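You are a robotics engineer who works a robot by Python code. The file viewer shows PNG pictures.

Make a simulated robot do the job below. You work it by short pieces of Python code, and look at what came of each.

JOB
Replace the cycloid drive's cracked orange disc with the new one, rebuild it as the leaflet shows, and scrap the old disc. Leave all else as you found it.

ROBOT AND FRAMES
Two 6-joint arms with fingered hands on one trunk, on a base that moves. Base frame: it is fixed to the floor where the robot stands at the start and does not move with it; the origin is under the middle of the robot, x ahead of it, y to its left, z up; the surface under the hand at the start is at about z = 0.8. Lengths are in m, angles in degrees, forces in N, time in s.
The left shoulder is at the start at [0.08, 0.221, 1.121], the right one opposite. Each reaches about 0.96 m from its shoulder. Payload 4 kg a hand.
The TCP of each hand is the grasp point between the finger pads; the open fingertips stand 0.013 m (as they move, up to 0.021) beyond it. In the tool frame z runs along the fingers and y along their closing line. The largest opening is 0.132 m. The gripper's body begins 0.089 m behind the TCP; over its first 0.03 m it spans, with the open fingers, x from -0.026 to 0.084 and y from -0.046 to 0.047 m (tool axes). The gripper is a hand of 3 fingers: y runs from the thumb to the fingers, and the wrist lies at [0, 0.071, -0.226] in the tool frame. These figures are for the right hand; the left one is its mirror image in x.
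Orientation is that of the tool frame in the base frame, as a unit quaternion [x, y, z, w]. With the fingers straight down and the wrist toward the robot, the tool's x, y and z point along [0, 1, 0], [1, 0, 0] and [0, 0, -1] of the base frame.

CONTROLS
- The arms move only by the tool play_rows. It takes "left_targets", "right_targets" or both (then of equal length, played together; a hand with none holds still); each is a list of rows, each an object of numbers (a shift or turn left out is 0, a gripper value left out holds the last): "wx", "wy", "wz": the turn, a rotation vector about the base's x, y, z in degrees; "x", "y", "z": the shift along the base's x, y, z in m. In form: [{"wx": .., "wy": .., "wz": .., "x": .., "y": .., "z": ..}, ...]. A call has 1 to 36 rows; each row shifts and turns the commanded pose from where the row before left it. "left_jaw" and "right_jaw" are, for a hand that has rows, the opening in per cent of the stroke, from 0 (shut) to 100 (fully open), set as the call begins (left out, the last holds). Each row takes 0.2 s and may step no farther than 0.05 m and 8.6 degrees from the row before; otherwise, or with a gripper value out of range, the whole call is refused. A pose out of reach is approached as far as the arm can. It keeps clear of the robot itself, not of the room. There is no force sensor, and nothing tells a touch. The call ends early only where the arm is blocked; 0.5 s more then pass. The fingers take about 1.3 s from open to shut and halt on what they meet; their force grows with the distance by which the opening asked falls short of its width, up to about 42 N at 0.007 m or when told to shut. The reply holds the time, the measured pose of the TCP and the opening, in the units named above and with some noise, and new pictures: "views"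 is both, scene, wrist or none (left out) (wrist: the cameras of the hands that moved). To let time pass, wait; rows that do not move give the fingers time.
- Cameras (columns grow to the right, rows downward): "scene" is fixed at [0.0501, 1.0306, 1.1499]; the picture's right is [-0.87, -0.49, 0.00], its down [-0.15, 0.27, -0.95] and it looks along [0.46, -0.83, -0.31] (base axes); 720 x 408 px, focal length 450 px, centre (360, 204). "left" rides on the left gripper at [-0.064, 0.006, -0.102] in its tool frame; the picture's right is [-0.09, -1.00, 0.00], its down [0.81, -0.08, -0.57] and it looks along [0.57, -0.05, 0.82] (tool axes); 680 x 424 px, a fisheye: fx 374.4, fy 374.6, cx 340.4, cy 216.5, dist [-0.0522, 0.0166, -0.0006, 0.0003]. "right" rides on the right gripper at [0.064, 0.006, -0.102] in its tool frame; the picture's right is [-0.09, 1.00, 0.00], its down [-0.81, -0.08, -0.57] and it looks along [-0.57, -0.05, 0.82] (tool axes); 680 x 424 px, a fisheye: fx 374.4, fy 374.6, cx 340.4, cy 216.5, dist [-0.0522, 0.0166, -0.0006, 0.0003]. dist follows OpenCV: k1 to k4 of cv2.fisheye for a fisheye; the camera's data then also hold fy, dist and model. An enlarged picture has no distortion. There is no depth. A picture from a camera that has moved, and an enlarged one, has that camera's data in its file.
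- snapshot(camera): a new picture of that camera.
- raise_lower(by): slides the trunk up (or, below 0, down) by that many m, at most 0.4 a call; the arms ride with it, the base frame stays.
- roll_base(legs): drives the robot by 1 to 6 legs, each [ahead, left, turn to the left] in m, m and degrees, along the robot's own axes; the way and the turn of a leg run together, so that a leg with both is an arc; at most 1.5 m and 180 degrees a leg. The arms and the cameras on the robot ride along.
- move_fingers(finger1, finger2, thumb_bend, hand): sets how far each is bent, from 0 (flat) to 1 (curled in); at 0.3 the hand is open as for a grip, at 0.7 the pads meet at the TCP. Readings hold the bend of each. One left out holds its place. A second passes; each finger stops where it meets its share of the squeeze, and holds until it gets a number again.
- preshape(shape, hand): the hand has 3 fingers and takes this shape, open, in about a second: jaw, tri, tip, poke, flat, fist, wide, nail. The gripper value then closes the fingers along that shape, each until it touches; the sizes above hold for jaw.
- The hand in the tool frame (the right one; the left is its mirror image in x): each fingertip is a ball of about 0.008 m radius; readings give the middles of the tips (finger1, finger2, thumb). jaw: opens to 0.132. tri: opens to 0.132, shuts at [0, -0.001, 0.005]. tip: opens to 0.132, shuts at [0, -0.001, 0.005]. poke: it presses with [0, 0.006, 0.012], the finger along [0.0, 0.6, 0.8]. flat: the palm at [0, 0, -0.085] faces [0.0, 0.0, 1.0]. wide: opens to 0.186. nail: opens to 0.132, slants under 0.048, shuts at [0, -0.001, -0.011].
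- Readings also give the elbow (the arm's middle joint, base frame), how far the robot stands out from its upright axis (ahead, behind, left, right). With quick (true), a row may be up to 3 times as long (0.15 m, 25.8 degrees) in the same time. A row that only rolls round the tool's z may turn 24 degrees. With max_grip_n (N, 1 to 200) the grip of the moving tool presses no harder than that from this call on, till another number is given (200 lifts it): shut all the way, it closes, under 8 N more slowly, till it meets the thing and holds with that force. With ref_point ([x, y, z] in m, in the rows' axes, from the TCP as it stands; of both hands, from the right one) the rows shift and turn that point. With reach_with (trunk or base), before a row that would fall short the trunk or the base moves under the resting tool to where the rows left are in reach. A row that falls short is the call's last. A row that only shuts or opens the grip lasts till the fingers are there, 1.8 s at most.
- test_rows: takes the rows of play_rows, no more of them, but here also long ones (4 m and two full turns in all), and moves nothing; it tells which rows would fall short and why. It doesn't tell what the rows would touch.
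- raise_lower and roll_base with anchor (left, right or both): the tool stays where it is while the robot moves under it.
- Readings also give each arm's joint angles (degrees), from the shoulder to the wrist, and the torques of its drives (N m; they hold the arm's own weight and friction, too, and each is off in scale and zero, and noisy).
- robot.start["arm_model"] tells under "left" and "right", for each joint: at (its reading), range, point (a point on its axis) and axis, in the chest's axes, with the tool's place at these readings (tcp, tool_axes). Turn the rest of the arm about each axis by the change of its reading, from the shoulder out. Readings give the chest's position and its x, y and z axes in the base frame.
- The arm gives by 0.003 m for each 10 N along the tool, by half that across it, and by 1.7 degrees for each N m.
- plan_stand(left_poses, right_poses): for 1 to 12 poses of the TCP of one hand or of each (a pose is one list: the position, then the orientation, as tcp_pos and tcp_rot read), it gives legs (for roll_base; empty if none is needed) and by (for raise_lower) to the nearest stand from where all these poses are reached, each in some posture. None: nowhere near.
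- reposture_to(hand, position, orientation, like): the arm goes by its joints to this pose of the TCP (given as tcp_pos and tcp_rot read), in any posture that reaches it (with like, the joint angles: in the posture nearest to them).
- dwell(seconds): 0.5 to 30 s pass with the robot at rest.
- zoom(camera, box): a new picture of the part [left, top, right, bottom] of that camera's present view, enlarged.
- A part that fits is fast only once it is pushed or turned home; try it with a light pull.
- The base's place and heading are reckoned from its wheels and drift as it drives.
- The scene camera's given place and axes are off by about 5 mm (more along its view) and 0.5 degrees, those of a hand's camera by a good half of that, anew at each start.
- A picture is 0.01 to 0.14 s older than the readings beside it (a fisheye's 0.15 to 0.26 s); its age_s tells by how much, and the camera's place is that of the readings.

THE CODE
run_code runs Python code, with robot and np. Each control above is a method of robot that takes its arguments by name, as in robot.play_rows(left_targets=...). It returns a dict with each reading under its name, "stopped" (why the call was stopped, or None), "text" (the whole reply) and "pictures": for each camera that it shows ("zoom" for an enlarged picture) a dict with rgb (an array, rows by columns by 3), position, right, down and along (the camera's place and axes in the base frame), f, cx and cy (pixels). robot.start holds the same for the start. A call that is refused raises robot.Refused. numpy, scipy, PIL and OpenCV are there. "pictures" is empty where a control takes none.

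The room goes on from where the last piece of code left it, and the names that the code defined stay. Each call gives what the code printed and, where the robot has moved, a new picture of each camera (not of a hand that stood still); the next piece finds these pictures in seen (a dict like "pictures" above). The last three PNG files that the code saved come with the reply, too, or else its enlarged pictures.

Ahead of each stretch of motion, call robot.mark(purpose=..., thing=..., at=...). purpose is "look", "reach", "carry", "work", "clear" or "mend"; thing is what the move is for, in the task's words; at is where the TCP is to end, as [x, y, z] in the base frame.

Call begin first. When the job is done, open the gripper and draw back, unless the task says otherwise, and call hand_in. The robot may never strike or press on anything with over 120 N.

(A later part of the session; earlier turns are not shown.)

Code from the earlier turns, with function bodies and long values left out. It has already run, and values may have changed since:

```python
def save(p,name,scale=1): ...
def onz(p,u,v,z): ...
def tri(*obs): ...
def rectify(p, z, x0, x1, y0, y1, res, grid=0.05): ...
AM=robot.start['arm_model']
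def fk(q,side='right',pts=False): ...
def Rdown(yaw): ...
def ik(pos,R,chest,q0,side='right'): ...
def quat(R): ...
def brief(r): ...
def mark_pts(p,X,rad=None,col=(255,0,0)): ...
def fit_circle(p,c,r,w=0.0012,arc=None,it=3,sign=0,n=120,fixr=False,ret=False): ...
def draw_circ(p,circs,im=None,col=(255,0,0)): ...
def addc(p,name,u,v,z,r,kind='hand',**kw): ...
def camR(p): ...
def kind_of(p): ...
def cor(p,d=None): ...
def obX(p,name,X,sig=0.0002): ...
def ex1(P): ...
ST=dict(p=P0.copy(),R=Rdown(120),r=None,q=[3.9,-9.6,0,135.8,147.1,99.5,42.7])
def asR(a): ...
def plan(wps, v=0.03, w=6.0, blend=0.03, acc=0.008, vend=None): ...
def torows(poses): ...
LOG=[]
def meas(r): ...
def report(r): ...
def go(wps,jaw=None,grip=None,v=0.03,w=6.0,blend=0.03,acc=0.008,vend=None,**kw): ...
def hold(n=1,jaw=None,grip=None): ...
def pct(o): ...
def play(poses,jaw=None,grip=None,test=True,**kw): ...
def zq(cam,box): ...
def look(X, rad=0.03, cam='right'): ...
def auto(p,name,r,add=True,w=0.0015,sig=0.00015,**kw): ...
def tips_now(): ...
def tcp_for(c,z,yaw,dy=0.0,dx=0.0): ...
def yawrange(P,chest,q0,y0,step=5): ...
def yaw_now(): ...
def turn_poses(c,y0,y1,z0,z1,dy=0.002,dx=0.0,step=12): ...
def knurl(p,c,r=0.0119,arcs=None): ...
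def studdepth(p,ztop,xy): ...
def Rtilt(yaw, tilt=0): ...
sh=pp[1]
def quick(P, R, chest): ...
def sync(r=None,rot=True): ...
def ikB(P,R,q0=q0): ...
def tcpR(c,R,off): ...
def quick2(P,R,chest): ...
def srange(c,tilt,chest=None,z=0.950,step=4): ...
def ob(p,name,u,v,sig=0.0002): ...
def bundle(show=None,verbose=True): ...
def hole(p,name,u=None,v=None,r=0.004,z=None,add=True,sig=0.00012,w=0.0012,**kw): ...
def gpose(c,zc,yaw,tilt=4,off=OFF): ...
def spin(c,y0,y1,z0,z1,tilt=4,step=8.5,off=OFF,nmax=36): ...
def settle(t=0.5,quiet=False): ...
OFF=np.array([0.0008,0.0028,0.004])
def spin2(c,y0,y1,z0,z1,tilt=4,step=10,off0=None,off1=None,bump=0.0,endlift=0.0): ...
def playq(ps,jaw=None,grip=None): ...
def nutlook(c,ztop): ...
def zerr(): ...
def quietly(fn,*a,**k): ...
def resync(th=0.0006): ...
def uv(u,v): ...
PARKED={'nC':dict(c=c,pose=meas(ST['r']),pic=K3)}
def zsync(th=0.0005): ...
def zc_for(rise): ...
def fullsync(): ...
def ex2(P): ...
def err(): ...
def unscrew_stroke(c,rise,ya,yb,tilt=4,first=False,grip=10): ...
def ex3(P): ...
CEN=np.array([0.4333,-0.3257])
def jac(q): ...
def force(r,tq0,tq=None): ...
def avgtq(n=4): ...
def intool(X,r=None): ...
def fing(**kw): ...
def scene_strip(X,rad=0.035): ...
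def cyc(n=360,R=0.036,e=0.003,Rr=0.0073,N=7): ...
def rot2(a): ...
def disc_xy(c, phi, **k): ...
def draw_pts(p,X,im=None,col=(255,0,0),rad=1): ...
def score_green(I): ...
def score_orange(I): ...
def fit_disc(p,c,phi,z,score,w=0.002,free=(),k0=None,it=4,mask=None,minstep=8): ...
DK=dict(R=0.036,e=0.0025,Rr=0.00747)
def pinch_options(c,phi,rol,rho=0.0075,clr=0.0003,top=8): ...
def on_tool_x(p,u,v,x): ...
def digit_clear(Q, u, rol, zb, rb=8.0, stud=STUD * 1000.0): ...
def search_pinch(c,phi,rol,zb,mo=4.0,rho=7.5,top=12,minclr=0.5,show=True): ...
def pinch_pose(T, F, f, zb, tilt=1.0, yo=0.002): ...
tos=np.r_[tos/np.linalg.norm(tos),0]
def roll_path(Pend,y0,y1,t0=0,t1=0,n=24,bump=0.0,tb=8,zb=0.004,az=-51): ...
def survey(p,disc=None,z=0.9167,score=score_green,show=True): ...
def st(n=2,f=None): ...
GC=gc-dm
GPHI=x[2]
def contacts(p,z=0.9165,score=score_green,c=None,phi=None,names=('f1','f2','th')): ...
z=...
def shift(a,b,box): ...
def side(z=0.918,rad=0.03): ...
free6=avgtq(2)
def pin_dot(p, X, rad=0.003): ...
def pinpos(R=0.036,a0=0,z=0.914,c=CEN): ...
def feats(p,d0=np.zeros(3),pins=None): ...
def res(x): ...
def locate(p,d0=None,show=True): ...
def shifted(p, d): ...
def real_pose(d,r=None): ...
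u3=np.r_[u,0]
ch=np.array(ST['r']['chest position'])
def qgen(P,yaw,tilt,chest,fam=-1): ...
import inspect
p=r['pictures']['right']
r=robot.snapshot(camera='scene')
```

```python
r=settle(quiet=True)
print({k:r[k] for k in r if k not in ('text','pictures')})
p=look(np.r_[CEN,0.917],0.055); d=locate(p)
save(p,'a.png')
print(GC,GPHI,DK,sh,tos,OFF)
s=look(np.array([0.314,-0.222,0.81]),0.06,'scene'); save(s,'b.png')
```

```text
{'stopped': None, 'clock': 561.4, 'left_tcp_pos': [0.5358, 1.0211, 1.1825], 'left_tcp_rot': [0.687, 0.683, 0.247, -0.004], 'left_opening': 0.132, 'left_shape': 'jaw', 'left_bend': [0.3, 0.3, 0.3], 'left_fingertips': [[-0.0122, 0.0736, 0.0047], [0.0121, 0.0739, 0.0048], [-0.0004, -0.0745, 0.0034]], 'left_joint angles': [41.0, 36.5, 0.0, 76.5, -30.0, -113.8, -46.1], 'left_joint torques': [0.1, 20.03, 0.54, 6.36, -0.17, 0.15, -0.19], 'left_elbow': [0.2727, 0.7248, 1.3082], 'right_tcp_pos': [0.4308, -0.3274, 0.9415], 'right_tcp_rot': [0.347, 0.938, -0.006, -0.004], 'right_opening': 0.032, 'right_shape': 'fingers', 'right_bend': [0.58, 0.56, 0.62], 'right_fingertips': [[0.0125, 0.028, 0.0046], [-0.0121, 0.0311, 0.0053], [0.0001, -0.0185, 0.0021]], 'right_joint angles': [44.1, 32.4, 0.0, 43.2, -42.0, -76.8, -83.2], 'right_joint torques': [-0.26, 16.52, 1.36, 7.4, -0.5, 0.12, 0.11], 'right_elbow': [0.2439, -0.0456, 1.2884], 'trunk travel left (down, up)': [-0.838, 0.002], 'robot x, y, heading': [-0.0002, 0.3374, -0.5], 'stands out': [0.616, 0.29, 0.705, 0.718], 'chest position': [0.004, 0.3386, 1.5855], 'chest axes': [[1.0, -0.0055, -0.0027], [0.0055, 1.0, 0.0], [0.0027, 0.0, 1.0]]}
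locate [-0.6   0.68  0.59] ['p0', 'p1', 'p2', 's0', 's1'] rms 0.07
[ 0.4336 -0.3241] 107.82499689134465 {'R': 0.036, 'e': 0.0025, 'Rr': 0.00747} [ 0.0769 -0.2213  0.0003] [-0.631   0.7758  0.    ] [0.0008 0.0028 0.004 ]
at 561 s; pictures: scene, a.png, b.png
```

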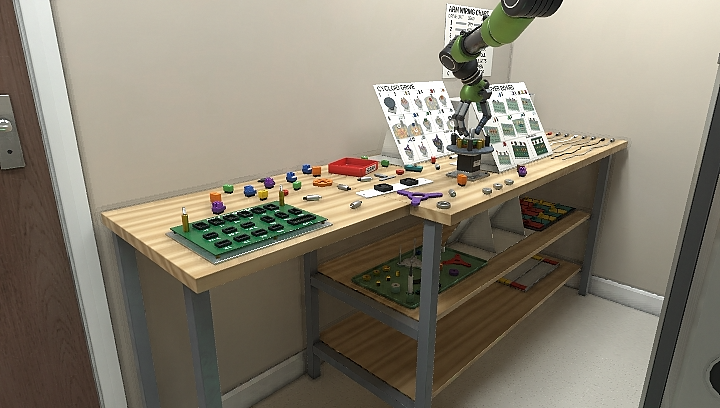

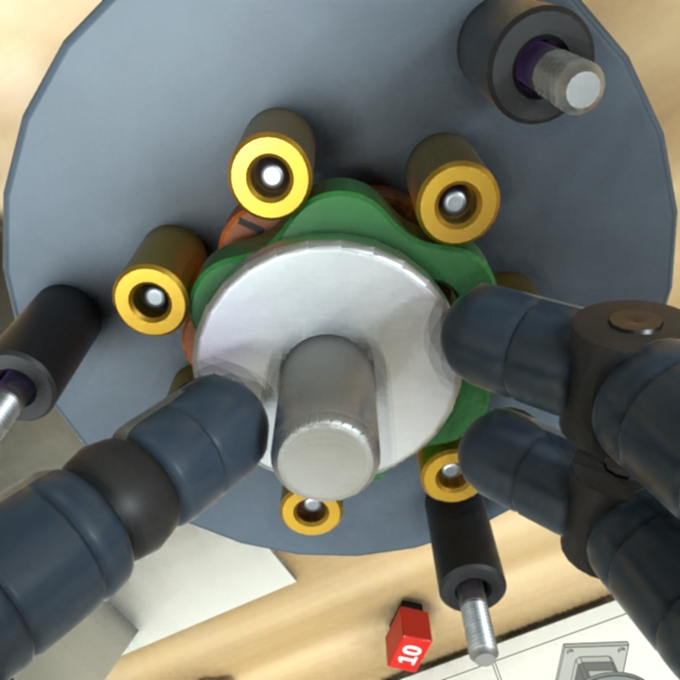

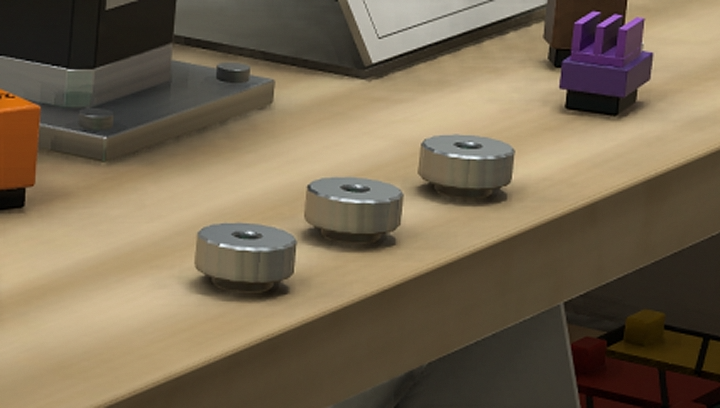

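```python
for nm,c in (('A',(0.328,-0.158)),('B',(0.314,-0.222)),('C',(0.297,-0.286))):
    s=look(np.r_[c,0.81],0.025,'scene')
    if nm=='A': save(s,'b.png'); sA=s
    g=s['rgb'].astype(float); m=(np.abs(g[...,0]-g[...,2])<22)
    rows=[(v,np.where(m[v,150:570])[0]) for v in range(120,330,10)]
    dist=(np.r_[c,0.81]-s['position'])@s['along']
    print(nm,[(v,round((i.max()-i.min())*dist/s['f']*1e3,1)) for v,i in rows if len(i)>20])
print([ (k,type(v)) for k,v in PARKED.items()])
ch=np.array(r['chest position'])
for dz in (0,-0.04,-0.06,-0.08,-0.10,-0.12):
    out=[]
    for P in ([CEN[0],CEN[1],0.916],[CEN[0],CEN[1],0.96],[0.328,-0.158,0.825],[0.328,-0.158,0.90],[0.38,-0.24,0.975]):
        q,e=qgen(P,-105,0,ch+[0,0,dz]); out.append((int(q[3]),int(q[5]),round(e*1e3,1)))
    print(dz,out)
print(np.array(AM['right']['range']))
```

```text
A [(120, 10.7), (130, 5.5), (160, 47.6), (170, 39.2), (180, 47.7), (190, 43.7), (200, 10.4), (210, 10.1), (220, 9.7), (230, 9.4), (240, 21.3), (250, 21.5), (260, 19.6)]
B [(120, 12.7), (130, 4.2), (140, 4.2), (150, 4.2), (160, 50.3), (170, 40.0), (180, 49.6), (190, 43.5), (200, 10.8), (210, 6.9), (220, 6.5), (230, 44.6), (240, 30.1), (250, 46.4), (260, 45.3), (270, 11.5), (280, 10.4), (290, 10.3), (300, 10.1), (310, 8.0), (320, 15.2)]
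C [(120, 9.7), (160, 10.6), (170, 23.1), (180, 25.3), (190, 20.0), (200, 8.4), (210, 8.2), (220, 7.7), (230, 47.6), (240, 44.7), (250, 47.6), (260, 47.1), (270, 11.2), (280, 7.1), (290, 7.0), (300, 4.2), (320, 15.6)]
[('nC', <class 'dict'>), ('nB', <class 'dict'>), ('nA', <class 'dict'>), ('spider', <class 'dict'>), ('bearing', <class 'dict'>)]
0 [(12, -84, 23.5), (12, -90, 6.2), (52, -93, 0.0), (74, -107, 0.0), (67, -113, 0.0)]
-0.04 [(12, -90, 7.7), (33, -104, 0.0), (65, -101, 0.0), (82, -113, 0.0), (75, -114, 18.7)]
-0.06 [(12, -92, 0.3), (40, -108, 0.0), (70, -104, 0.0), (86, -114, 4.9), (80, -114, 29.4)]
-0.08 [(31, -102, 0.0), (46, -112, 0.0), (75, -108, 0.0), (91, -114, 14.8), (84, -114, 39.6)]
-0.1 [(39, -107, 0.0), (49, -114, 3.0), (79, -111, 0.0), (95, -114, 24.4), (88, -114, 49.2)]
-0.12 [(45, -111, 0.0), (49, -114, 15.4), (83, -114, 0.0), (99, -114, 33.5), (92, -114, 58.5)]
[[-107.  107.]
 [ -66.  124.]
 [   0.    0.]
 [   2.  147.]
 [-164.  164.]
 [-115.  115.]
 [-172.  172.]]
at 561 s; pictures: b.png
```

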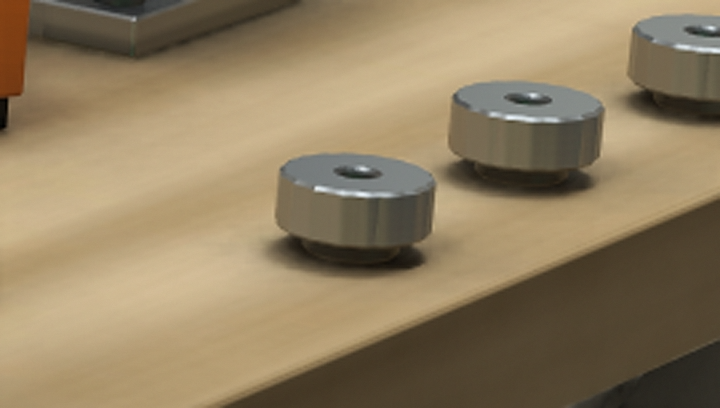

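```python
c=np.array([0.328,-0.158,0.81]); dist=(c-sA['position'])@sA['along']; print(dist,sA['f'],sA['cx'],sA['cy'],160*dist/sA['f'],98*dist/sA['f'])
for uv in ((356,172),(527,99),(230,404),(700,185)):
    print(uv,onz(sA,uv,0.8150 if uv[1]<180 else 0.8018))
print({k:(type(v).__name__, getattr(v,'shape',None)) for k,v in PARKED['nA'].items()})
for k,v in PARKED['nA'].items():
    if isinstance(v,dict) and 'rgb' in v: save(v,'a.png'); print(k,v['position'])
    elif not isinstance(v,dict): print(k,v)
s=cor(robot.snapshot(camera='scene')['pictures']['scene'])
z=look(np.array([0.42,-0.10,0.81]),0.085,'scene'); save(z,'b.png')
save(rectify(z,0.8018,0.28,0.60,-0.30,0.08,0.0005),'c.png')
```

```text
1.2265957176840707 7193.4 -1680.0 412.0 0.027282691749305102 0.016710648696449375
Traceback (most recent call last):
  File "code149", line 3, in <module>
    print(uv,onz(sA,uv,0.8150 if uv[1]<180 else 0.8018))
             ~~~^^^^^^^^^^^^^^^^^^^^^^^^^^^^^^^^^^^^^^^
TypeError: onz() missing 1 required positional argument: 'z'
at 561 s; pictures: none, as the robot has not moved
```

```python
for uv in ((356,172),(527,99),(230,404),(700,185),(277,185),(436,190)):
    print(uv,onz(sA,uv[0],uv[1],0.8150 if uv[1]<180 or 250<uv[0]<500 else 0.8018))
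print({k:(type(v).__name__, getattr(v,'shape',None)) for k,v in PARKED['nA'].items()})
for k,v in PARKED['nA'].items():
    if isinstance(v,dict) and 'rgb' in v: save(v,'a.png'); print(k,v['position'])
    elif not isinstance(v,dict): print(k,v)
z=look(np.array([0.42,-0.10,0.81]),0.085,'scene'); save(z,'b.png')
save(rectify(z,0.8018,0.28,0.60,-0.30,0.08,0.0005),'c.png')
```

```text
(356, 172) [ 0.33   -0.1585  0.815 ]
(527, 99) [ 0.3158 -0.2209  0.815 ]
(230, 404) [ 0.3237 -0.0605  0.8018]
(700, 185) [ 0.2861 -0.228   0.8018]
(277, 185) [ 0.3395 -0.1437  0.815 ]
(436, 190) [ 0.3154 -0.1544  0.815 ]
{'c': ('ndarray', (3,)), 'pose': ('tuple', None), 'pic': ('dict', None)}
c [ 0.3283 -0.1584  0.815 ]
pose (array([ 0.3316, -0.1621,  0.8163]), array([[-0.9519, -0.3057, -0.0227],
       [-0.3066,  0.9495,  0.0673],
       [ 0.001 ,  0.071 , -0.9975]]))
pic [ 0.2706 -0.1802  0.9158]
at 561 s; pictures: a.png, b.png, c.png
```

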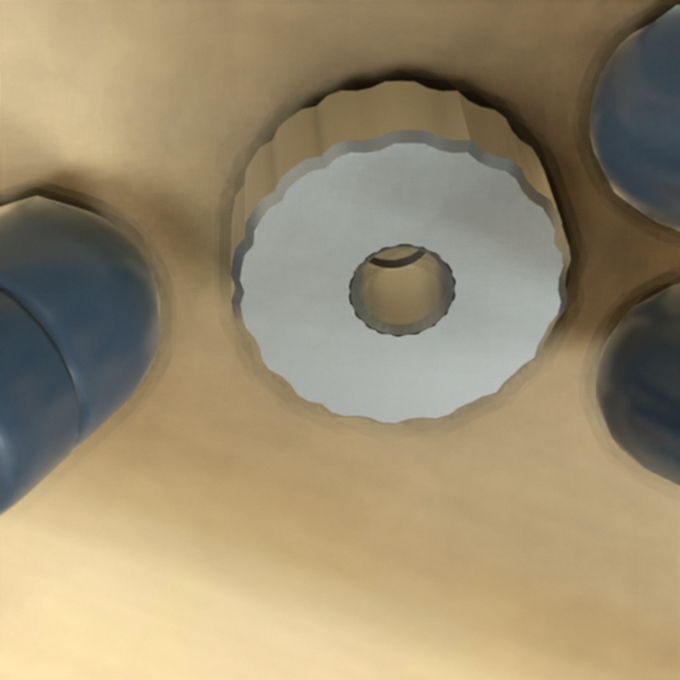

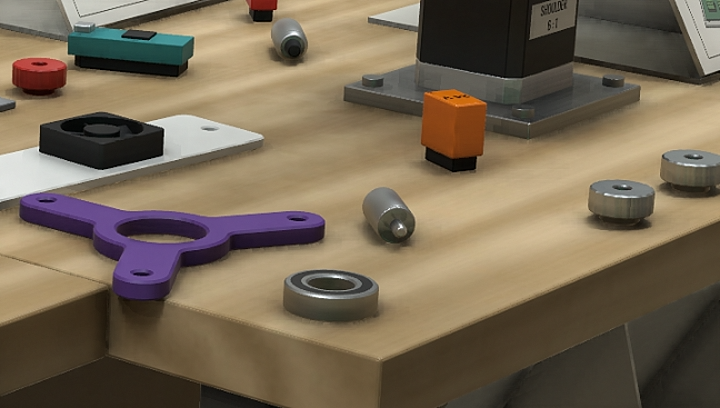

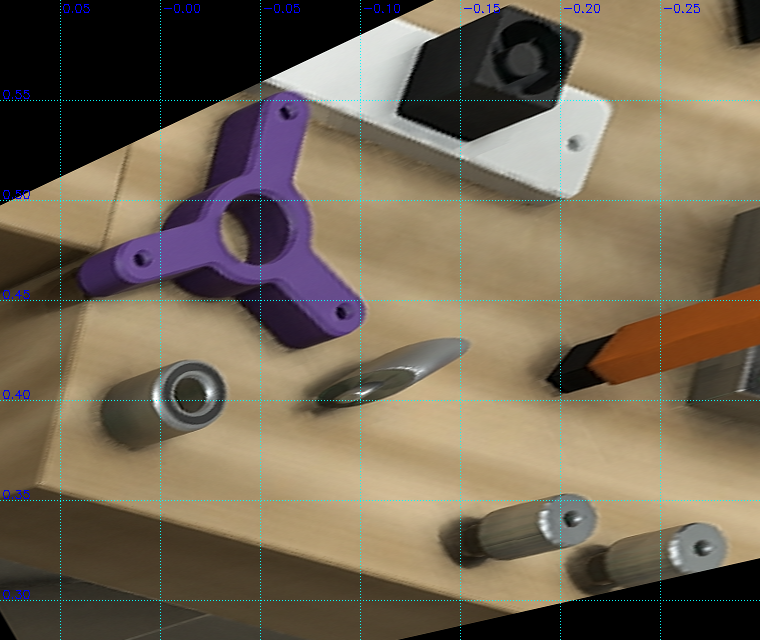

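```python
p=look(np.r_[CEN,0.917],0.055); d=locate(p); q=shifted(p,d)
c,rr,inl=fit_circle(q,[CEN[0],CEN[1],0.9233],0.0243,w=0.002); print('flange',((c[:2]-CEN)*1e3).round(1),rr,inl)
c2,rr,inl=fit_circle(q,[c[0],c[1],0.9508],0.0075,w=0.0015); print('shaft top',((c2[:2]-CEN)*1e3).round(1),rr,inl)
x,n,inl,E,B=fit_disc(q,CEN+[0.0007,0.002],110,0.9167,score_green,w=0.002,k0=DK); print('green',(x[:2]-CEN*1e3).round(1),x[2].round(1),n,inl)
im=rectify(q,0.9167,CEN[0]-0.05,CEN[0]+0.05,CEN[1]-0.05,CEN[1]+0.05,0.00015,grid=0); save(im,'a.png')
save(side(),'b.png')
print(u3, LOG.keys() if isinstance(LOG,dict) else len(LOG))
for P in ([CEN[0],CEN[1],0.975],[0.38,-0.24,0.975],[0.329,-0.158,0.93],[0.329,-0.158,0.82]):
    print([ (lambda a:(a[0].round(0)[[3,4,5,6]].tolist(),round(a[1]*1e3,1)))(qgen(P,y,0,ch)) for y in (49.5,)])
```

```text
locate [-0.6   0.69  0.6 ] ['p0', 'p1', 'p2', 's0', 's1'] rms 0.08
flange [-1.7  0.2] 0.023987762502342837 0.8166666666666667
shaft top [-1.9 -0.1] 0.007482071804088378 0.725
green [0.1 2.1] 107.3 182 0.7362637362637363
[0.6494 0.7604 0.    ] 252
[([52.0, -41.0, -82.0, -88.0], 0.0)]
[([80.0, -40.0, -91.0, -92.0], 0.0)]
[([89.0, -40.0, -90.0, -86.0], 0.0)]
[([62.0, -42.0, -75.0, -72.0], 0.0)]
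at 561 s; pictures: a.png, b.png
```

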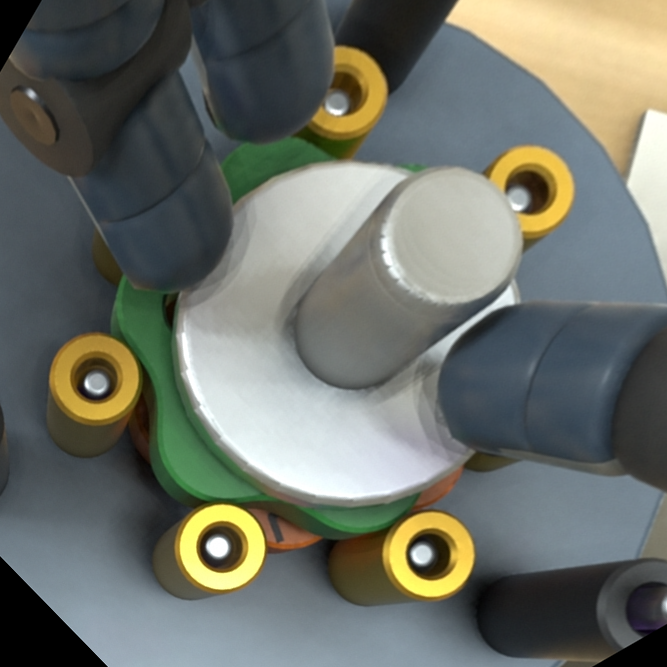

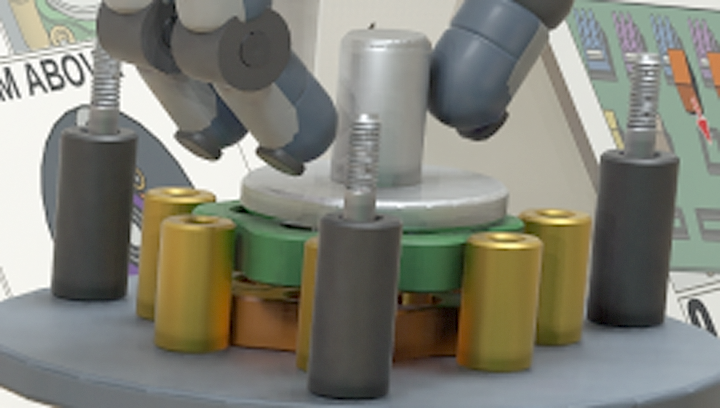

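```python
for P,R,r_ in LOG[-34:]:
    Pm,Rm=meas(r_); yaw=np.degrees(np.arctan2(R[1,1],R[0,1]))
    print(r_['clock'],'cmd',((P-np.r_[CEN,0])*1e3).round(1),'meas',((Pm-np.r_[CEN,0])*1e3).round(1),'yaw %.1f'%yaw,r_['right_shape'],r_['right_opening'],r_['right_bend'],(np.array(r_['right_fingertips'])[:,1:]*1e3).round(1).tolist())
```

```text
487.9 cmd [  2.9   3.8 916.4] meas [  2.8   4.3 915.3] yaw -160.0 fingers 0.1 [0.32, 0.48, 0.5] [[71.4, 5.0], [43.0, 4.9], [-43.0, 4.8]]
490.8 cmd [  1.8  -3.2 935. ] meas [  1.9  -2.9 935.3] yaw 155.1 fingers 0.1007 [0.32, 0.49, 0.49] [[71.4, 5.0], [42.7, 5.7], [-44.4, 3.8]]
492.2 cmd [  1.8  -3.2 935. ] meas [  1.8  -2.9 935.3] yaw 155.1 fingers 0.0759 [0.46, 0.36, 0.5] [[47.9, 6.6], [63.3, 5.3], [-42.2, 4.4]]
494.5 cmd [  0.5  -4.  923.5] meas [  0.   -3.7 921.7] yaw 155.1 fingers 0.0691 [0.5, 0.36, 0.5] [[41.1, 5.4], [63.3, 5.3], [-42.2, 4.4]]
496.3 cmd [  1.6  -4.  917.5] meas [  1.  -4. 917.] yaw 155.1 fingers 0.0691 [0.5, 0.36, 0.49] [[41.1, 5.4], [63.3, 5.3], [-41.9, 3.3]]
498.6 cmd [  1.6  -4.6 916.5] meas [  1.2  -4.7 915.1] yaw 155.1 fingers 0.0713 [0.5, 0.36, 0.48] [[41.1, 5.4], [63.3, 5.3], [-45.0, 0.8]]
500.9 cmd [  1.6  -4.6 916.5] meas [  1.   -3.5 916.2] yaw 155.1 fingers 0.0473 [0.57, 0.36, 0.57] [[29.0, 4.5], [63.3, 5.3], [-32.2, 4.9]]
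505.9 cmd [  1.3  -4.  924.5] meas [ -0.2  -4.8 919.9] yaw 155.1 fingers 0.0464 [0.57, 0.36, 0.58] [[29.1, 6.6], [63.3, 5.3], [-32.2, 4.9]]
508.1 cmd [  1.3  -5.  923.5] meas [ -0.1  -5.  920. ] yaw 155.1 fingers 0.0467 [0.57, 0.36, 0.58] [[29.1, 5.5], [63.3, 5.3], [-32.2, 4.9]]
510.0 cmd [  1.3  -3.8 917.5] meas [ -0.2  -3.7 916.8] yaw 155.1 fingers 0.0457 [0.58, 0.36, 0.57] [[29.1, 4.6], [63.3, 5.3], [-32.2, 4.9]]
512.1 cmd [  1.3  -3.8 917.5] meas [  1.1  -3.3 917.4] yaw 155.1 fingers 0.063 [0.51, 0.36, 0.53] [[39.8, 6.0], [63.3, 5.3], [-38.0, 5.1]]
513.5 cmd [  1.3  -3.3 916.7] meas [  1.4  -3.2 917.6] yaw 155.1 fingers 0.0623 [0.51, 0.36, 0.53] [[39.8, 6.0], [63.3, 5.3], [-36.8, 5.0]]
514.8 cmd [  1.3  -3.3 916.7] meas [  1.   -2.8 917.5] yaw 155.1 fingers 0.0562 [0.54, 0.36, 0.54] [[34.4, 6.5], [63.3, 5.3], [-35.8, 3.5]]
517.5 cmd [  1.3  -3.  920.2] meas [  0.6  -3.  918.6] yaw 155.1 fingers 0.0562 [0.54, 0.36, 0.54] [[34.4, 6.5], [63.3, 5.3], [-36.0, 4.2]]
519.1 cmd [  1.3  -3.  924.2] meas [  2.   -3.2 925.1] yaw 155.1 fingers 0.0507 [0.56, 0.36, 0.55] [[31.2, 5.7], [63.3, 5.3], [-34.2, 4.5]]
522.7 cmd [  1.3  -3.  924.2] meas [  2.3  -2.1 924. ] yaw 155.1 fingers 0.0674 [0.5, 0.36, 0.49] [[40.1, 5.4], [63.3, 5.3], [-40.6, 2.9]]
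524.1 cmd [  1.2  -2.3 968. ] meas [  1.8  -0.8 965.9] yaw 155.1 fingers 0.0664 [0.5, 0.36, 0.51] [[40.1, 5.4], [63.3, 5.3], [-40.0, 4.1]]
530.5 cmd [  1.8   2.1 936. ] meas [  1.6   1.9 934. ] yaw 49.5 jaw 0.066 [0.5, 0.5, 0.5] [[40.9, 4.7], [41.1, 4.7], [-41.3, 3.2]]
533.1 cmd [  2.7   2.4 916.8] meas [  2.8   1.8 916. ] yaw 49.5 jaw 0.0659 [0.5, 0.5, 0.5] [[40.9, 4.7], [41.1, 4.7], [-41.3, 3.2]]
534.7 cmd [  1.8   3.2 916.8] meas [  2.3   2.3 915.9] yaw 49.5 jaw 0.0659 [0.5, 0.5, 0.5] [[40.9, 4.7], [41.1, 4.7], [-41.3, 3.2]]
537.9 cmd [  1.8   3.2 916.8] meas [  1.3   3.  915.1] yaw 49.5 jaw 0.0491 [0.55, 0.53, 0.57] [[33.5, 3.3], [37.1, 4.3], [-28.6, 3.9]]
539.7 cmd [  0.8   2.  918.8] meas [  0.3   0.7 916.6] yaw 49.5 jaw 0.0486 [0.55, 0.53, 0.57] [[33.5, 3.3], [37.1, 4.3], [-28.6, 3.9]]
541.1 cmd [  0.8   2.  920.8] meas [  0.3   1.2 917.5] yaw 49.5 jaw 0.0486 [0.55, 0.53, 0.57] [[33.5, 3.3], [37.1, 4.3], [-28.3, 4.1]]
542.5 cmd [  0.8   2.  922.8] meas [ -0.5   1.4 921.4] yaw 49.5 jaw 0.0481 [0.55, 0.53, 0.57] [[31.6, 3.6], [37.1, 4.3], [-28.3, 4.1]]
546.6 cmd [  0.2   1.3 926.8] meas [ -0.1   0.  924.4] yaw 49.5 jaw 0.0456 [0.55, 0.53, 0.58] [[32.6, 4.7], [35.8, 4.3], [-27.9, 4.0]]
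547.9 cmd [ -0.1   0.9 930.3] meas [ -0.1  -0.3 929.5] yaw 49.5 jaw 0.0455 [0.55, 0.53, 0.58] [[32.6, 4.7], [35.8, 4.3], [-26.8, 3.1]]
549.3 cmd [ -0.1   0.9 930.3] meas [ -0.5  -0.7 929.9] yaw 49.5 fingers 0.0462 [0.54, 0.43, 0.59] [[34.9, 6.2], [51.6, 4.6], [-24.9, 3.2]]
550.4 cmd [ -2.6  -0.7 930.3] meas [ -2.8  -1.3 929.6] yaw 49.5 fingers 0.0463 [0.53, 0.43, 0.6] [[34.9, 6.2], [51.6, 4.6], [-24.9, 3.2]]
551.7 cmd [ -4.7  -0.5 930.3] meas [ -4.   -0.9 929.2] yaw 49.5 fingers 0.0463 [0.53, 0.43, 0.6] [[37.0, 5.7], [51.6, 4.6], [-24.2, 3.3]]
553.0 cmd [ -6.   -0.7 934.3] meas [ -6.1   1.  933.2] yaw 49.5 fingers 0.0464 [0.52, 0.46, 0.6] [[36.2, 5.4], [48.1, 5.0], [-22.7, 3.0]]
554.3 cmd [ -4.2  -0.9 931.1] meas [ -3.8  -0.7 931.7] yaw 49.5 fingers 0.0463 [0.52, 0.46, 0.6] [[36.2, 5.4], [48.1, 5.0], [-22.7, 3.0]]
555.6 cmd [ -4.2  -0.9 931.1] meas [ -3.   -1.  930.4] yaw 49.5 fingers 0.0463 [0.53, 0.49, 0.6] [[36.2, 6.1], [41.7, 5.9], [-23.6, 3.0]]
557.6 cmd [ -4.2  -0.9 933.6] meas [ -3.9  -1.5 932.2] yaw 49.5 fingers 0.0463 [0.53, 0.5, 0.6] [[36.2, 6.1], [40.6, 5.5], [-23.6, 3.0]]
560.4 cmd [ -3.7  -0.9 942.6] meas [ -2.3  -2.  941.3] yaw 49.5 fingers 0.0318 [0.58, 0.56, 0.62] [[28.0, 4.6], [31.1, 5.3], [-18.5, 2.1]]
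at 561 s; pictures: none, as the robot has not moved
```

```python
C3=lambda x,y,z: np.array([CEN[0]+x/1e3,CEN[1]+y/1e3,z/1e3])
rel=lambda: ((meas(ST['r'])[0]-np.r_[CEN,0])*1e3).round(1)
robot.mark(purpose='reach',thing='green disc with the output flange on it',at=C3(1.5,2.8,916).tolist())
ps=[(ST['p'].copy(),ST['R'])]*2+plan([(C3(1.6,3.0,934),None),(C3(1.8,3.2,922),None)],v=0.006,acc=0.003,blend=0.004)
play(ps,jaw=pct(0.066),grip=12); settle(quiet=True); print(rel())
p=look(np.r_[CEN,0.917],0.055); d=locate(p); save(p,'a.png'); save(side(),'b.png')
print('tips rel',((tips_now()-np.r_[CEN,0]-d)*1e3).round(1))
```

```text
t 563.8 stop None pos [ 0.4347 -0.3213  0.9222] err mm [-0.4  1.2  0.2] rot err [ 0.05  0.29 -0.1 ] open 0.0651 bend [0.5, 0.5, 0.5] 
   q [43.3, 35.5, 0.0, 34.1, -43.0, -72.8, -78.5] tq [0.05, 16.9, 1.61, 6.42, -0.57, 0.07, 0.09] chz 1.5855 
   tips [[0.0117, 0.0399, 0.0047], [-0.0123, 0.0406, 0.0057], [0.0004, -0.0418, 0.0032]]
[  1.4   4.4 922.2]
locate [-0.51  0.17 -0.25] ['p0', 'p1', 'p2', 'p3', 'p4', 'p6', 's0', 's1'] rms 0.13
tips rel [[ 18.9  42.1 917.1]
 [ 37.6  27.  916.1]
 [-25.6 -27.3 919.9]]
at 564 s; pictures: scene, right, a.png, b.png
```

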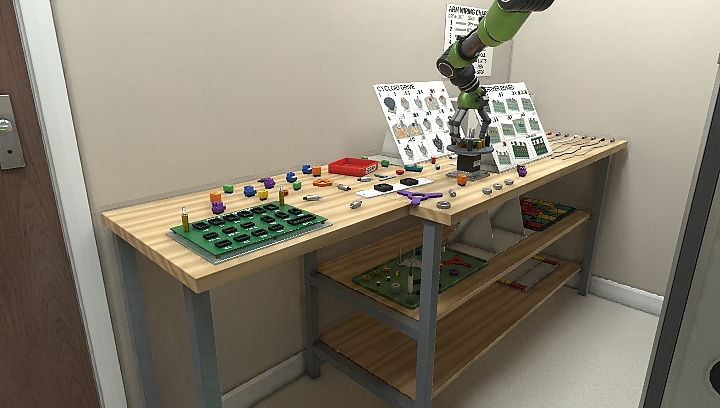

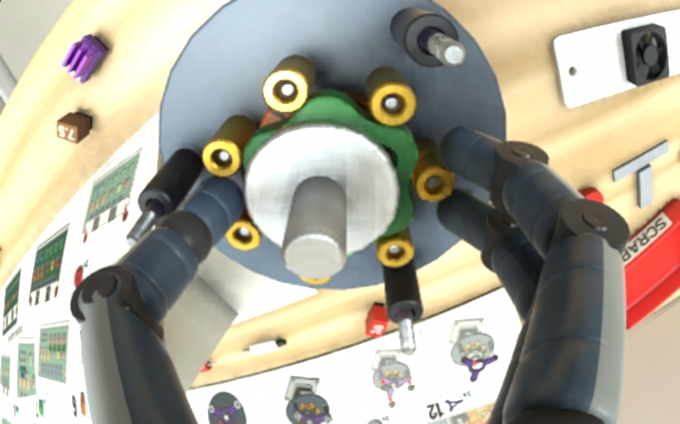

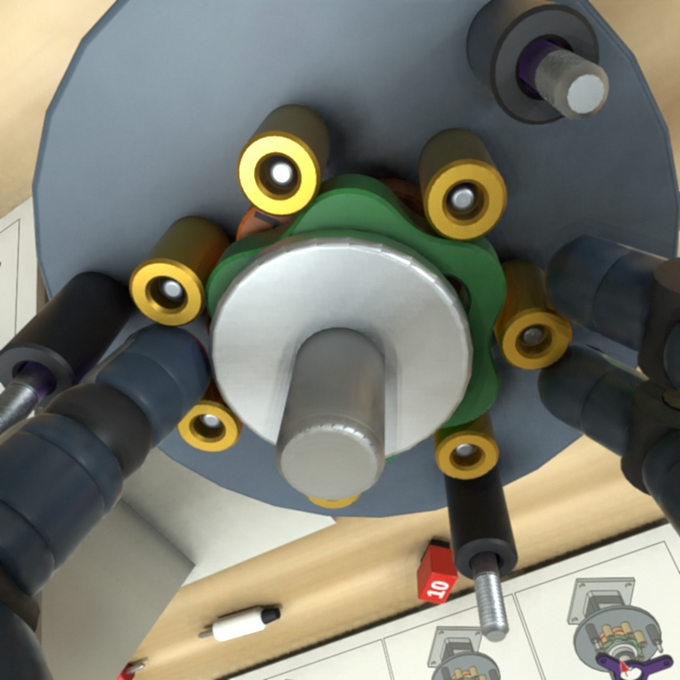

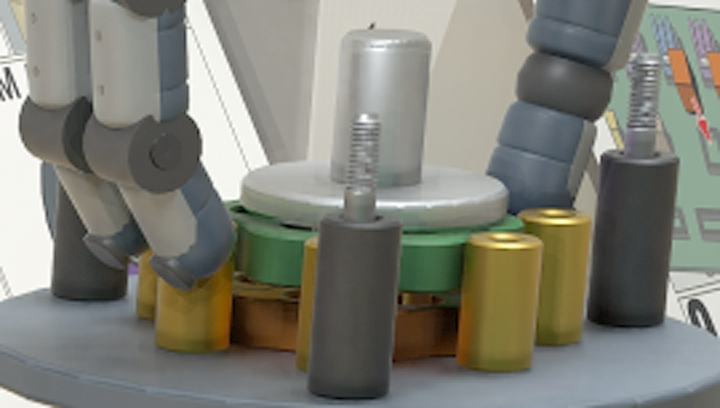

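```python
go([(C3(1.7,2.0,915.4),Rtilt(49.5,-0.3))],v=0.004,acc=0.002); settle(quiet=True); print(rel())
p=look(np.r_[CEN,0.917],0.055); d=locate(p)
print('tips rel',((tips_now()-np.r_[CEN,0]-d)*1e3).round(1), force(ST['r'],free6)[0])
save(side(),'b.png')
```

```text
t 565.3 stop None pos [ 0.4353 -0.3237  0.9149] err mm [ 0.3  0.  -0.5] rot err [-0.23  0.22 -0.1 ] open 0.0648 bend [0.5, 0.5, 0.5] 
   q [43.5, 37.0, 0.0, 30.3, -43.4, -70.8, -77.0] tq [1.02, 16.33, 1.41, 5.69, -0.68, -0.02, 0.12] chz 1.5856 
   tips [[0.0117, 0.041, 0.0054], [-0.0123, 0.0406, 0.0057], [0.0006, -0.0409, 0.0039]]
[  2.    2.  914.8]
locate [ 0.07  0.23 -0.49] ['p0', 'p1', 'p2', 'p3', 'p4', 'p6', 's0', 's1'] rms 0.10
tips rel [[ 19.7  40.5 909.4]
 [ 37.6  24.5 909.1]
 [-25.2 -28.9 911.9]] [1.9 1.5 1.7]
at 566 s; pictures: scene, right, b.png
```

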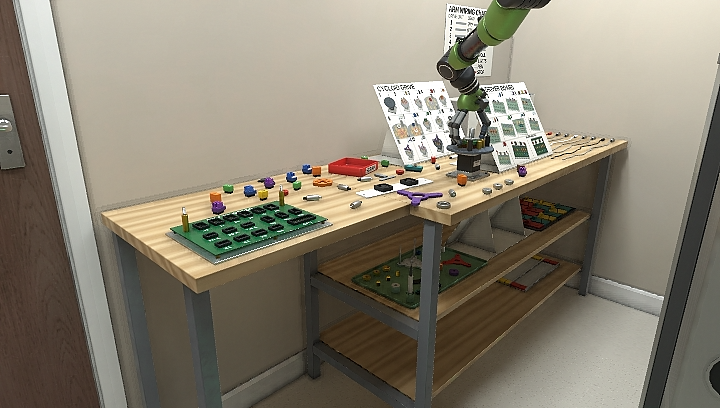

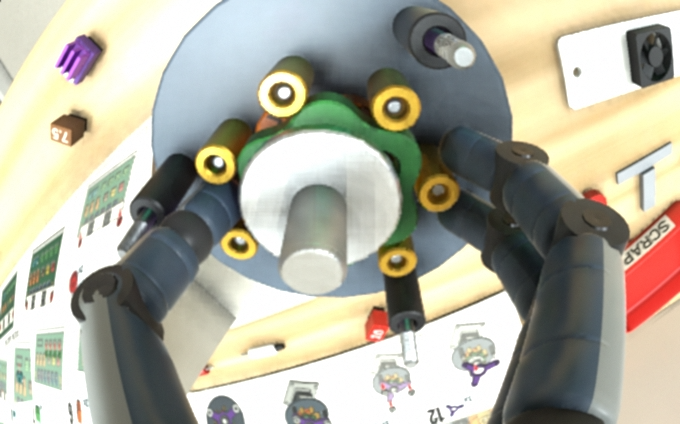

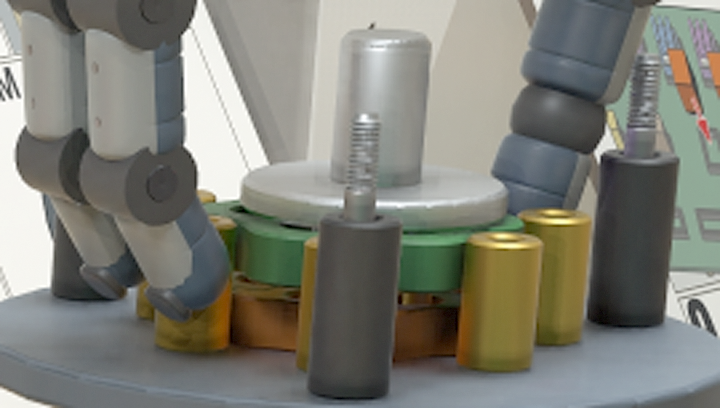

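```python
hold(1,jaw=0,grip=12); settle(quiet=True); print(rel(),ST['r']['right_bend'],ST['r']['right_fingertips'])
p=look(np.r_[CEN,0.917],0.055); d=locate(p); save(p,'a.png'); q=shifted(p,d)
print('tips rel',((tips_now()-np.r_[CEN,0]-d)*1e3).round(1), force(ST['r'],free6)[0])
x,n,inl,E,B=fit_disc(q,CEN+[0.0007,0.002],108,0.9167,score_green,w=0.002,k0=DK); print('green',(x[:2]-CEN*1e3).round(1),x[2].round(1),n,inl)
c,rr,inl=fit_circle(q,[CEN[0],CEN[1],0.9233],0.024,w=0.002); print('flange',((c[:2]-CEN)*1e3).round(1),rr,inl)
S0=side(); save(S0,'b.png'); P0=p
```

```text
t 568.4 stop None pos [ 0.4335 -0.3258  0.9163] err mm [-1.5 -2.1  0.9] rot err [-0.38  0.15 -0.36] open 0.0519 bend [0.53, 0.53, 0.56] 
   q [43.7, 37.0, 0.0, 30.5, -43.4, -71.0, -77.1] tq [-3.27, 13.27, 1.17, 5.24, 1.31, 0.73, 0.12] chz 1.5844 
   tips [[0.0114, 0.0366, 0.0052], [-0.0119, 0.0374, 0.0049], [0.0001, -0.0321, 0.004]]
[  0.7  -0.7 916.5] [0.53, 0.53, 0.56] [[0.0114, 0.0366, 0.0052], [-0.0119, 0.0374, 0.0049], [0.0001, -0.0321, 0.004]]
locate [-0.93  0.63  0.9 ] ['p0', 'p1', 'p2', 'p3', 'p4', 'p6', 's0'] rms 0.11
tips rel [[ 16.9  33.8 909.9]
 [ 35.1  19.1 910.3]
 [-19.5 -25.6 912. ]] [-4.2 -4.4  5.1]
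green [1.2 2.9] 110.5 160 0.7125
flange [1.1 1.3] 0.023934314480434097 0.775
at 569 s; pictures: scene, right, a.png, b.png
```

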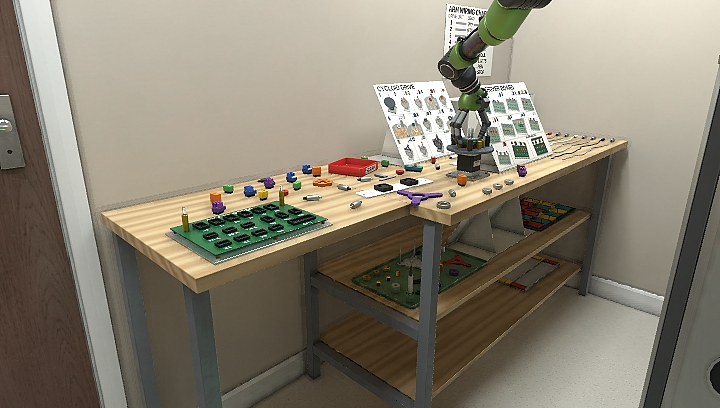

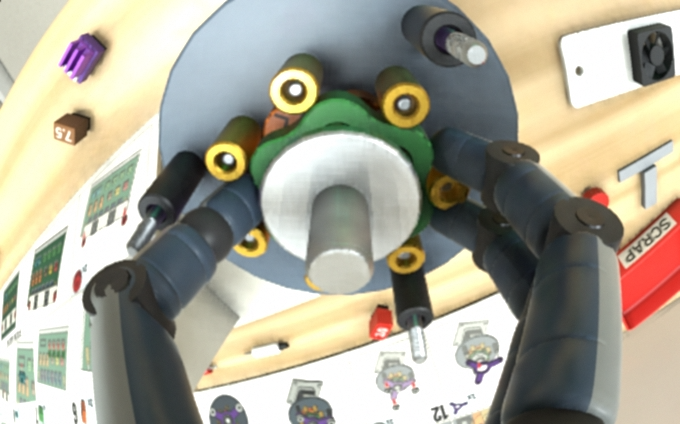

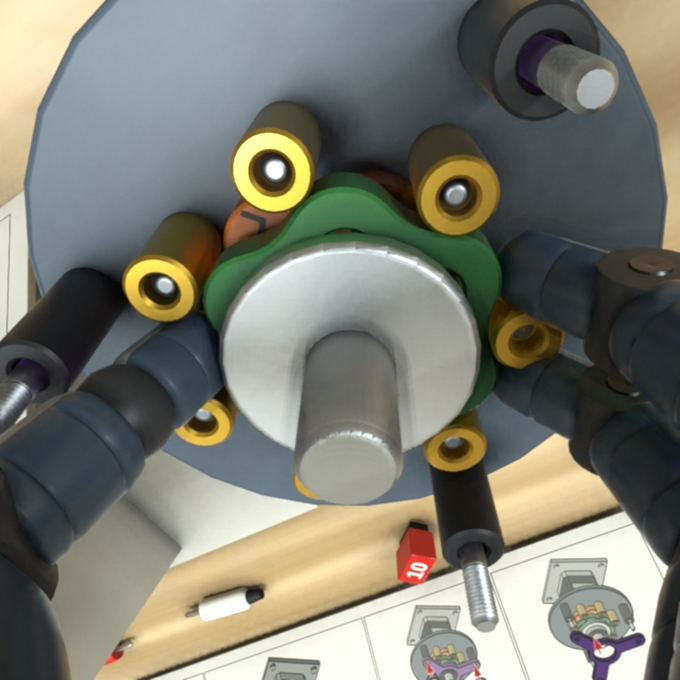

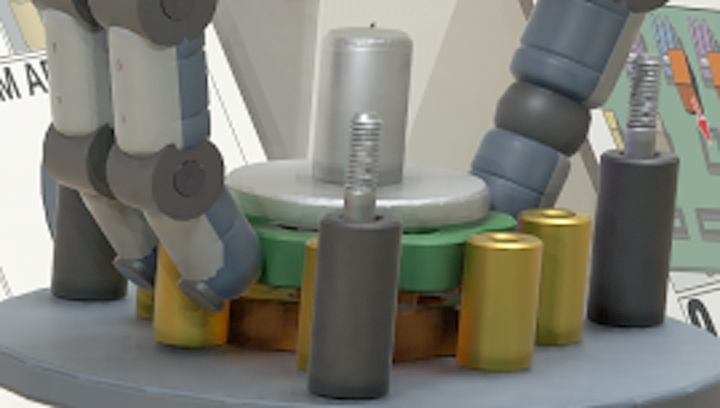

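```python
go([(C3(1.7,2.0,917.2),Rtilt(49.5,-1.0))],v=0.002,acc=0.002,jaw=0,grip=12); settle(quiet=True); print(rel(),ST['r']['right_bend'],ST['r']['right_fingertips'])
p=look(np.r_[CEN,0.917],0.055); d=locate(p); save(p,'a.png'); q=shifted(p,d)
print('tips rel',((tips_now()-np.r_[CEN,0]-d)*1e3).round(1), force(ST['r'],free6)[0])
x,n,inl,E,B=fit_disc(q,CEN+[0.0007,0.002],108,0.9167,score_green,w=0.002,k0=DK); print('green',(x[:2]-CEN*1e3).round(1),x[2].round(1),n,inl)
c,rr,inl=fit_circle(q,[CEN[0],CEN[1],0.9233],0.024,w=0.002); print('flange',((c[:2]-CEN)*1e3).round(1),rr,inl)
S0=side(); save(S0,'b.png'); P0=p
```

```text
t 569.7 stop None pos [ 0.434  -0.3264  0.9163] err mm [-1.  -2.7 -0.9] rot err [ 0.1   0.2  -0.36] open 0.052 bend [0.53, 0.53, 0.56] 
   q [43.5, 37.2, 0.0, 30.0, -43.8, -71.1, -76.7] tq [-3.36, 16.9, 1.77, 5.93, 0.64, 0.39, 0.05] chz 1.5854 
   tips [[0.0114, 0.0366, 0.0052], [-0.0119, 0.0374, 0.0049], [0.0001, -0.0321, 0.004]]
[  0.7  -0.7 916.3] [0.53, 0.53, 0.56] [[0.0114, 0.0366, 0.0052], [-0.0119, 0.0374, 0.0049], [0.0001, -0.0321, 0.004]]
locate [ 0.39  0.14 -0.01] ['p0', 'p1', 'p2', 'p3', 'p4', 'p6', 's0', 's1'] rms 0.08
tips rel [[ 15.6  34.2 910.5]
 [ 33.7  19.6 910.7]
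 [-20.8 -25.1 912.9]] [-3.2 -3.7  1.1]
green [1.3 3. ] 110.8 168 0.8035714285714286
flange [1.2 1.3] 0.023948363346141217 0.7916666666666666
at 570 s; pictures: scene, a.png, b.png
```

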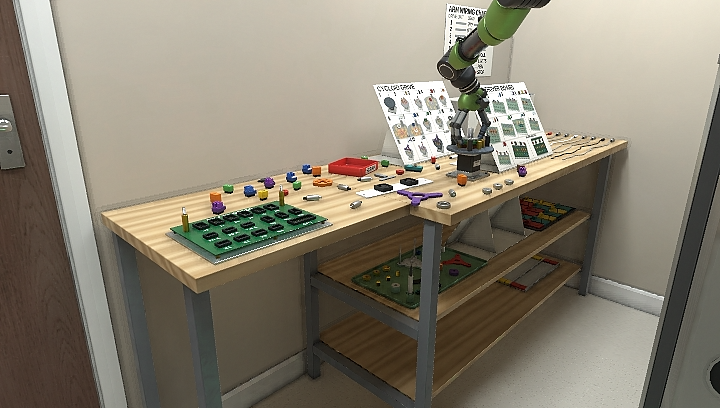

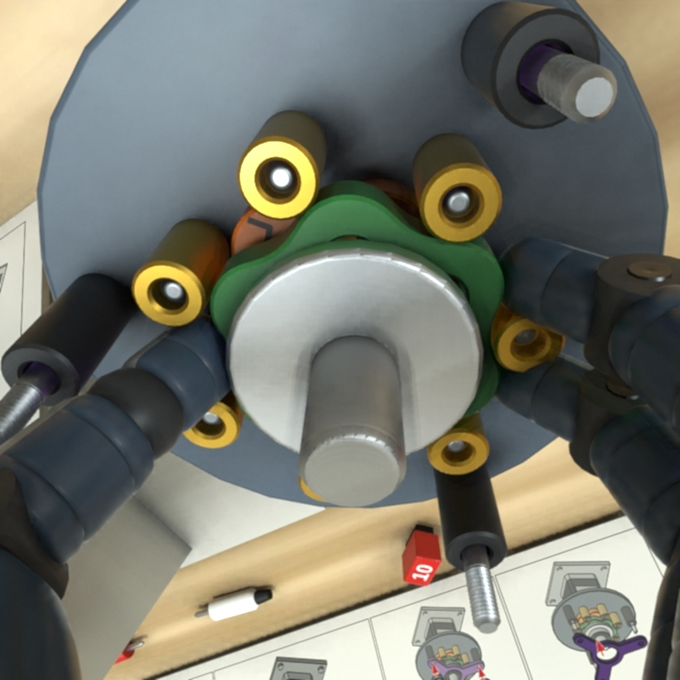

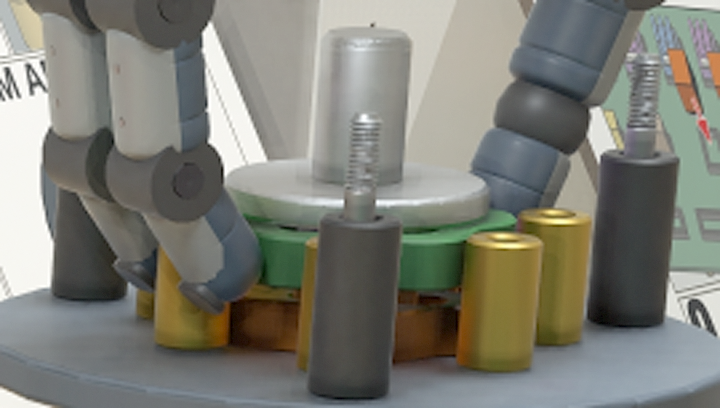

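```python
robot.mark(purpose='carry',thing='green disc with the output flange on it',at=[0.329,-0.158,0.82])
go([(C3(0.5,0.5,918.5),None),(C3(0.2,0.2,923.0),None)],v=0.002,acc=0.002,blend=0.001); settle(quiet=True); print(rel(),ST['r']['right_bend'],ST['r']['right_fingertips'])
p=look(np.r_[CEN,0.917],0.055); d=locate(p); save(p,'a.png'); q=shifted(p,d)
print('tips rel',((tips_now()-np.r_[CEN,0]-d)*1e3).round(1), force(ST['r'],free6)[0])
S1=side(); save(np.vstack([S0,S1]),'b.png')
```

```text
t 571.3 stop None pos [ 0.4354 -0.3257  0.9237] err mm [ 1.9 -0.2  0.7] rot err [-0.08  0.39 -0.21] open 0.0383 bend [0.57, 0.57, 0.61] 
   q [43.5, 35.9, 0.0, 33.6, -43.4, -72.8, -78.5] tq [0.54, 15.09, 1.24, 6.32, -0.35, -0.01, 0.06] chz 1.5864 
   tips [[0.0121, 0.0307, 0.0044], [-0.0111, 0.03, 0.0037], [0.0001, -0.0206, 0.003]]
[  2.   -0.1 923.8] [0.56, 0.57, 0.61] [[0.0121, 0.0307, 0.0044], [-0.012, 0.0302, 0.0055], [0.0001, -0.0206, 0.003]]
locate [-0.46 -0.75 -0.48] ['p0', 'p1', 'p2', 'p4', 's0', 's1'] rms 0.06
tips rel [[ 13.2  31.7 919.2]
 [ 31.2  15.6 918. ]
 [-11.1 -14.9 921.8]] [1.5 0.7 2.9]
at 573 s; pictures: scene, right, a.png, b.png
```

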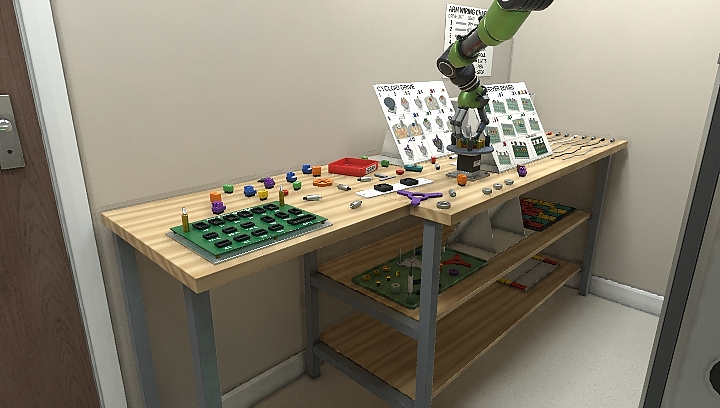

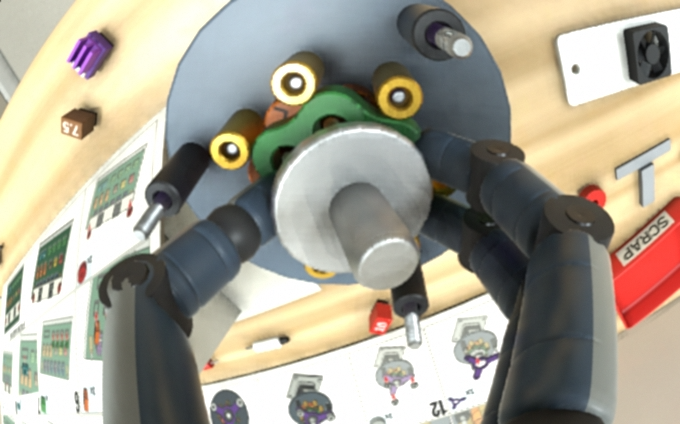

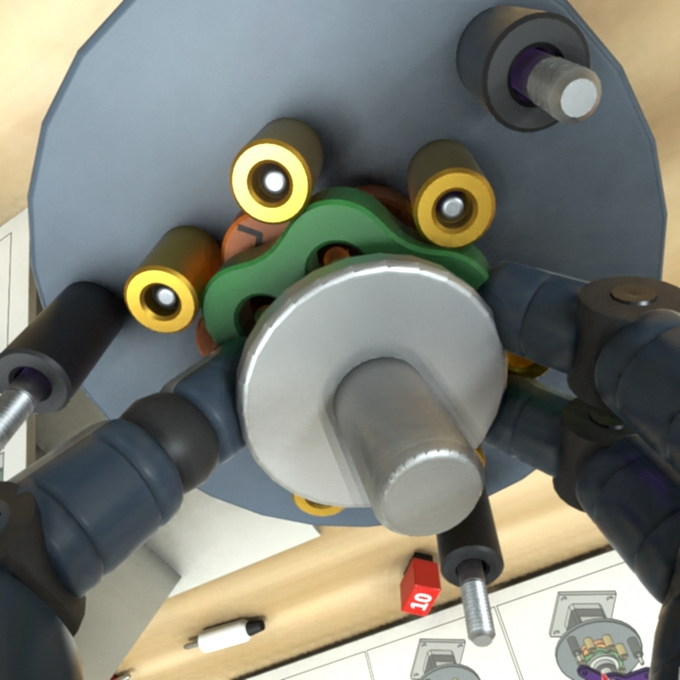

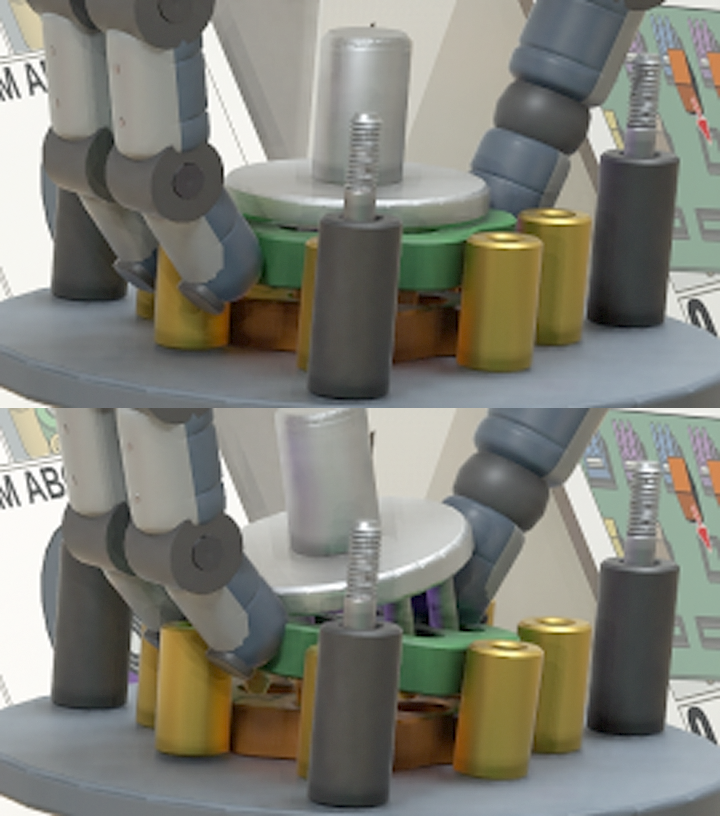

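```python
s=look(np.r_[CEN,0.932],0.028,'scene'); im=(255*(s['rgb']/255.)**0.65).astype(np.uint8); save(im,'b.png',1.4)
p=look(np.r_[CEN,0.93],0.04); save(p,'a.png')
print(ST['p'],rel())
```

```text
[ 0.4335 -0.3255  0.923 ] [  2.   -0.1 923.8]
at 573 s; pictures: b.png, a.png
```

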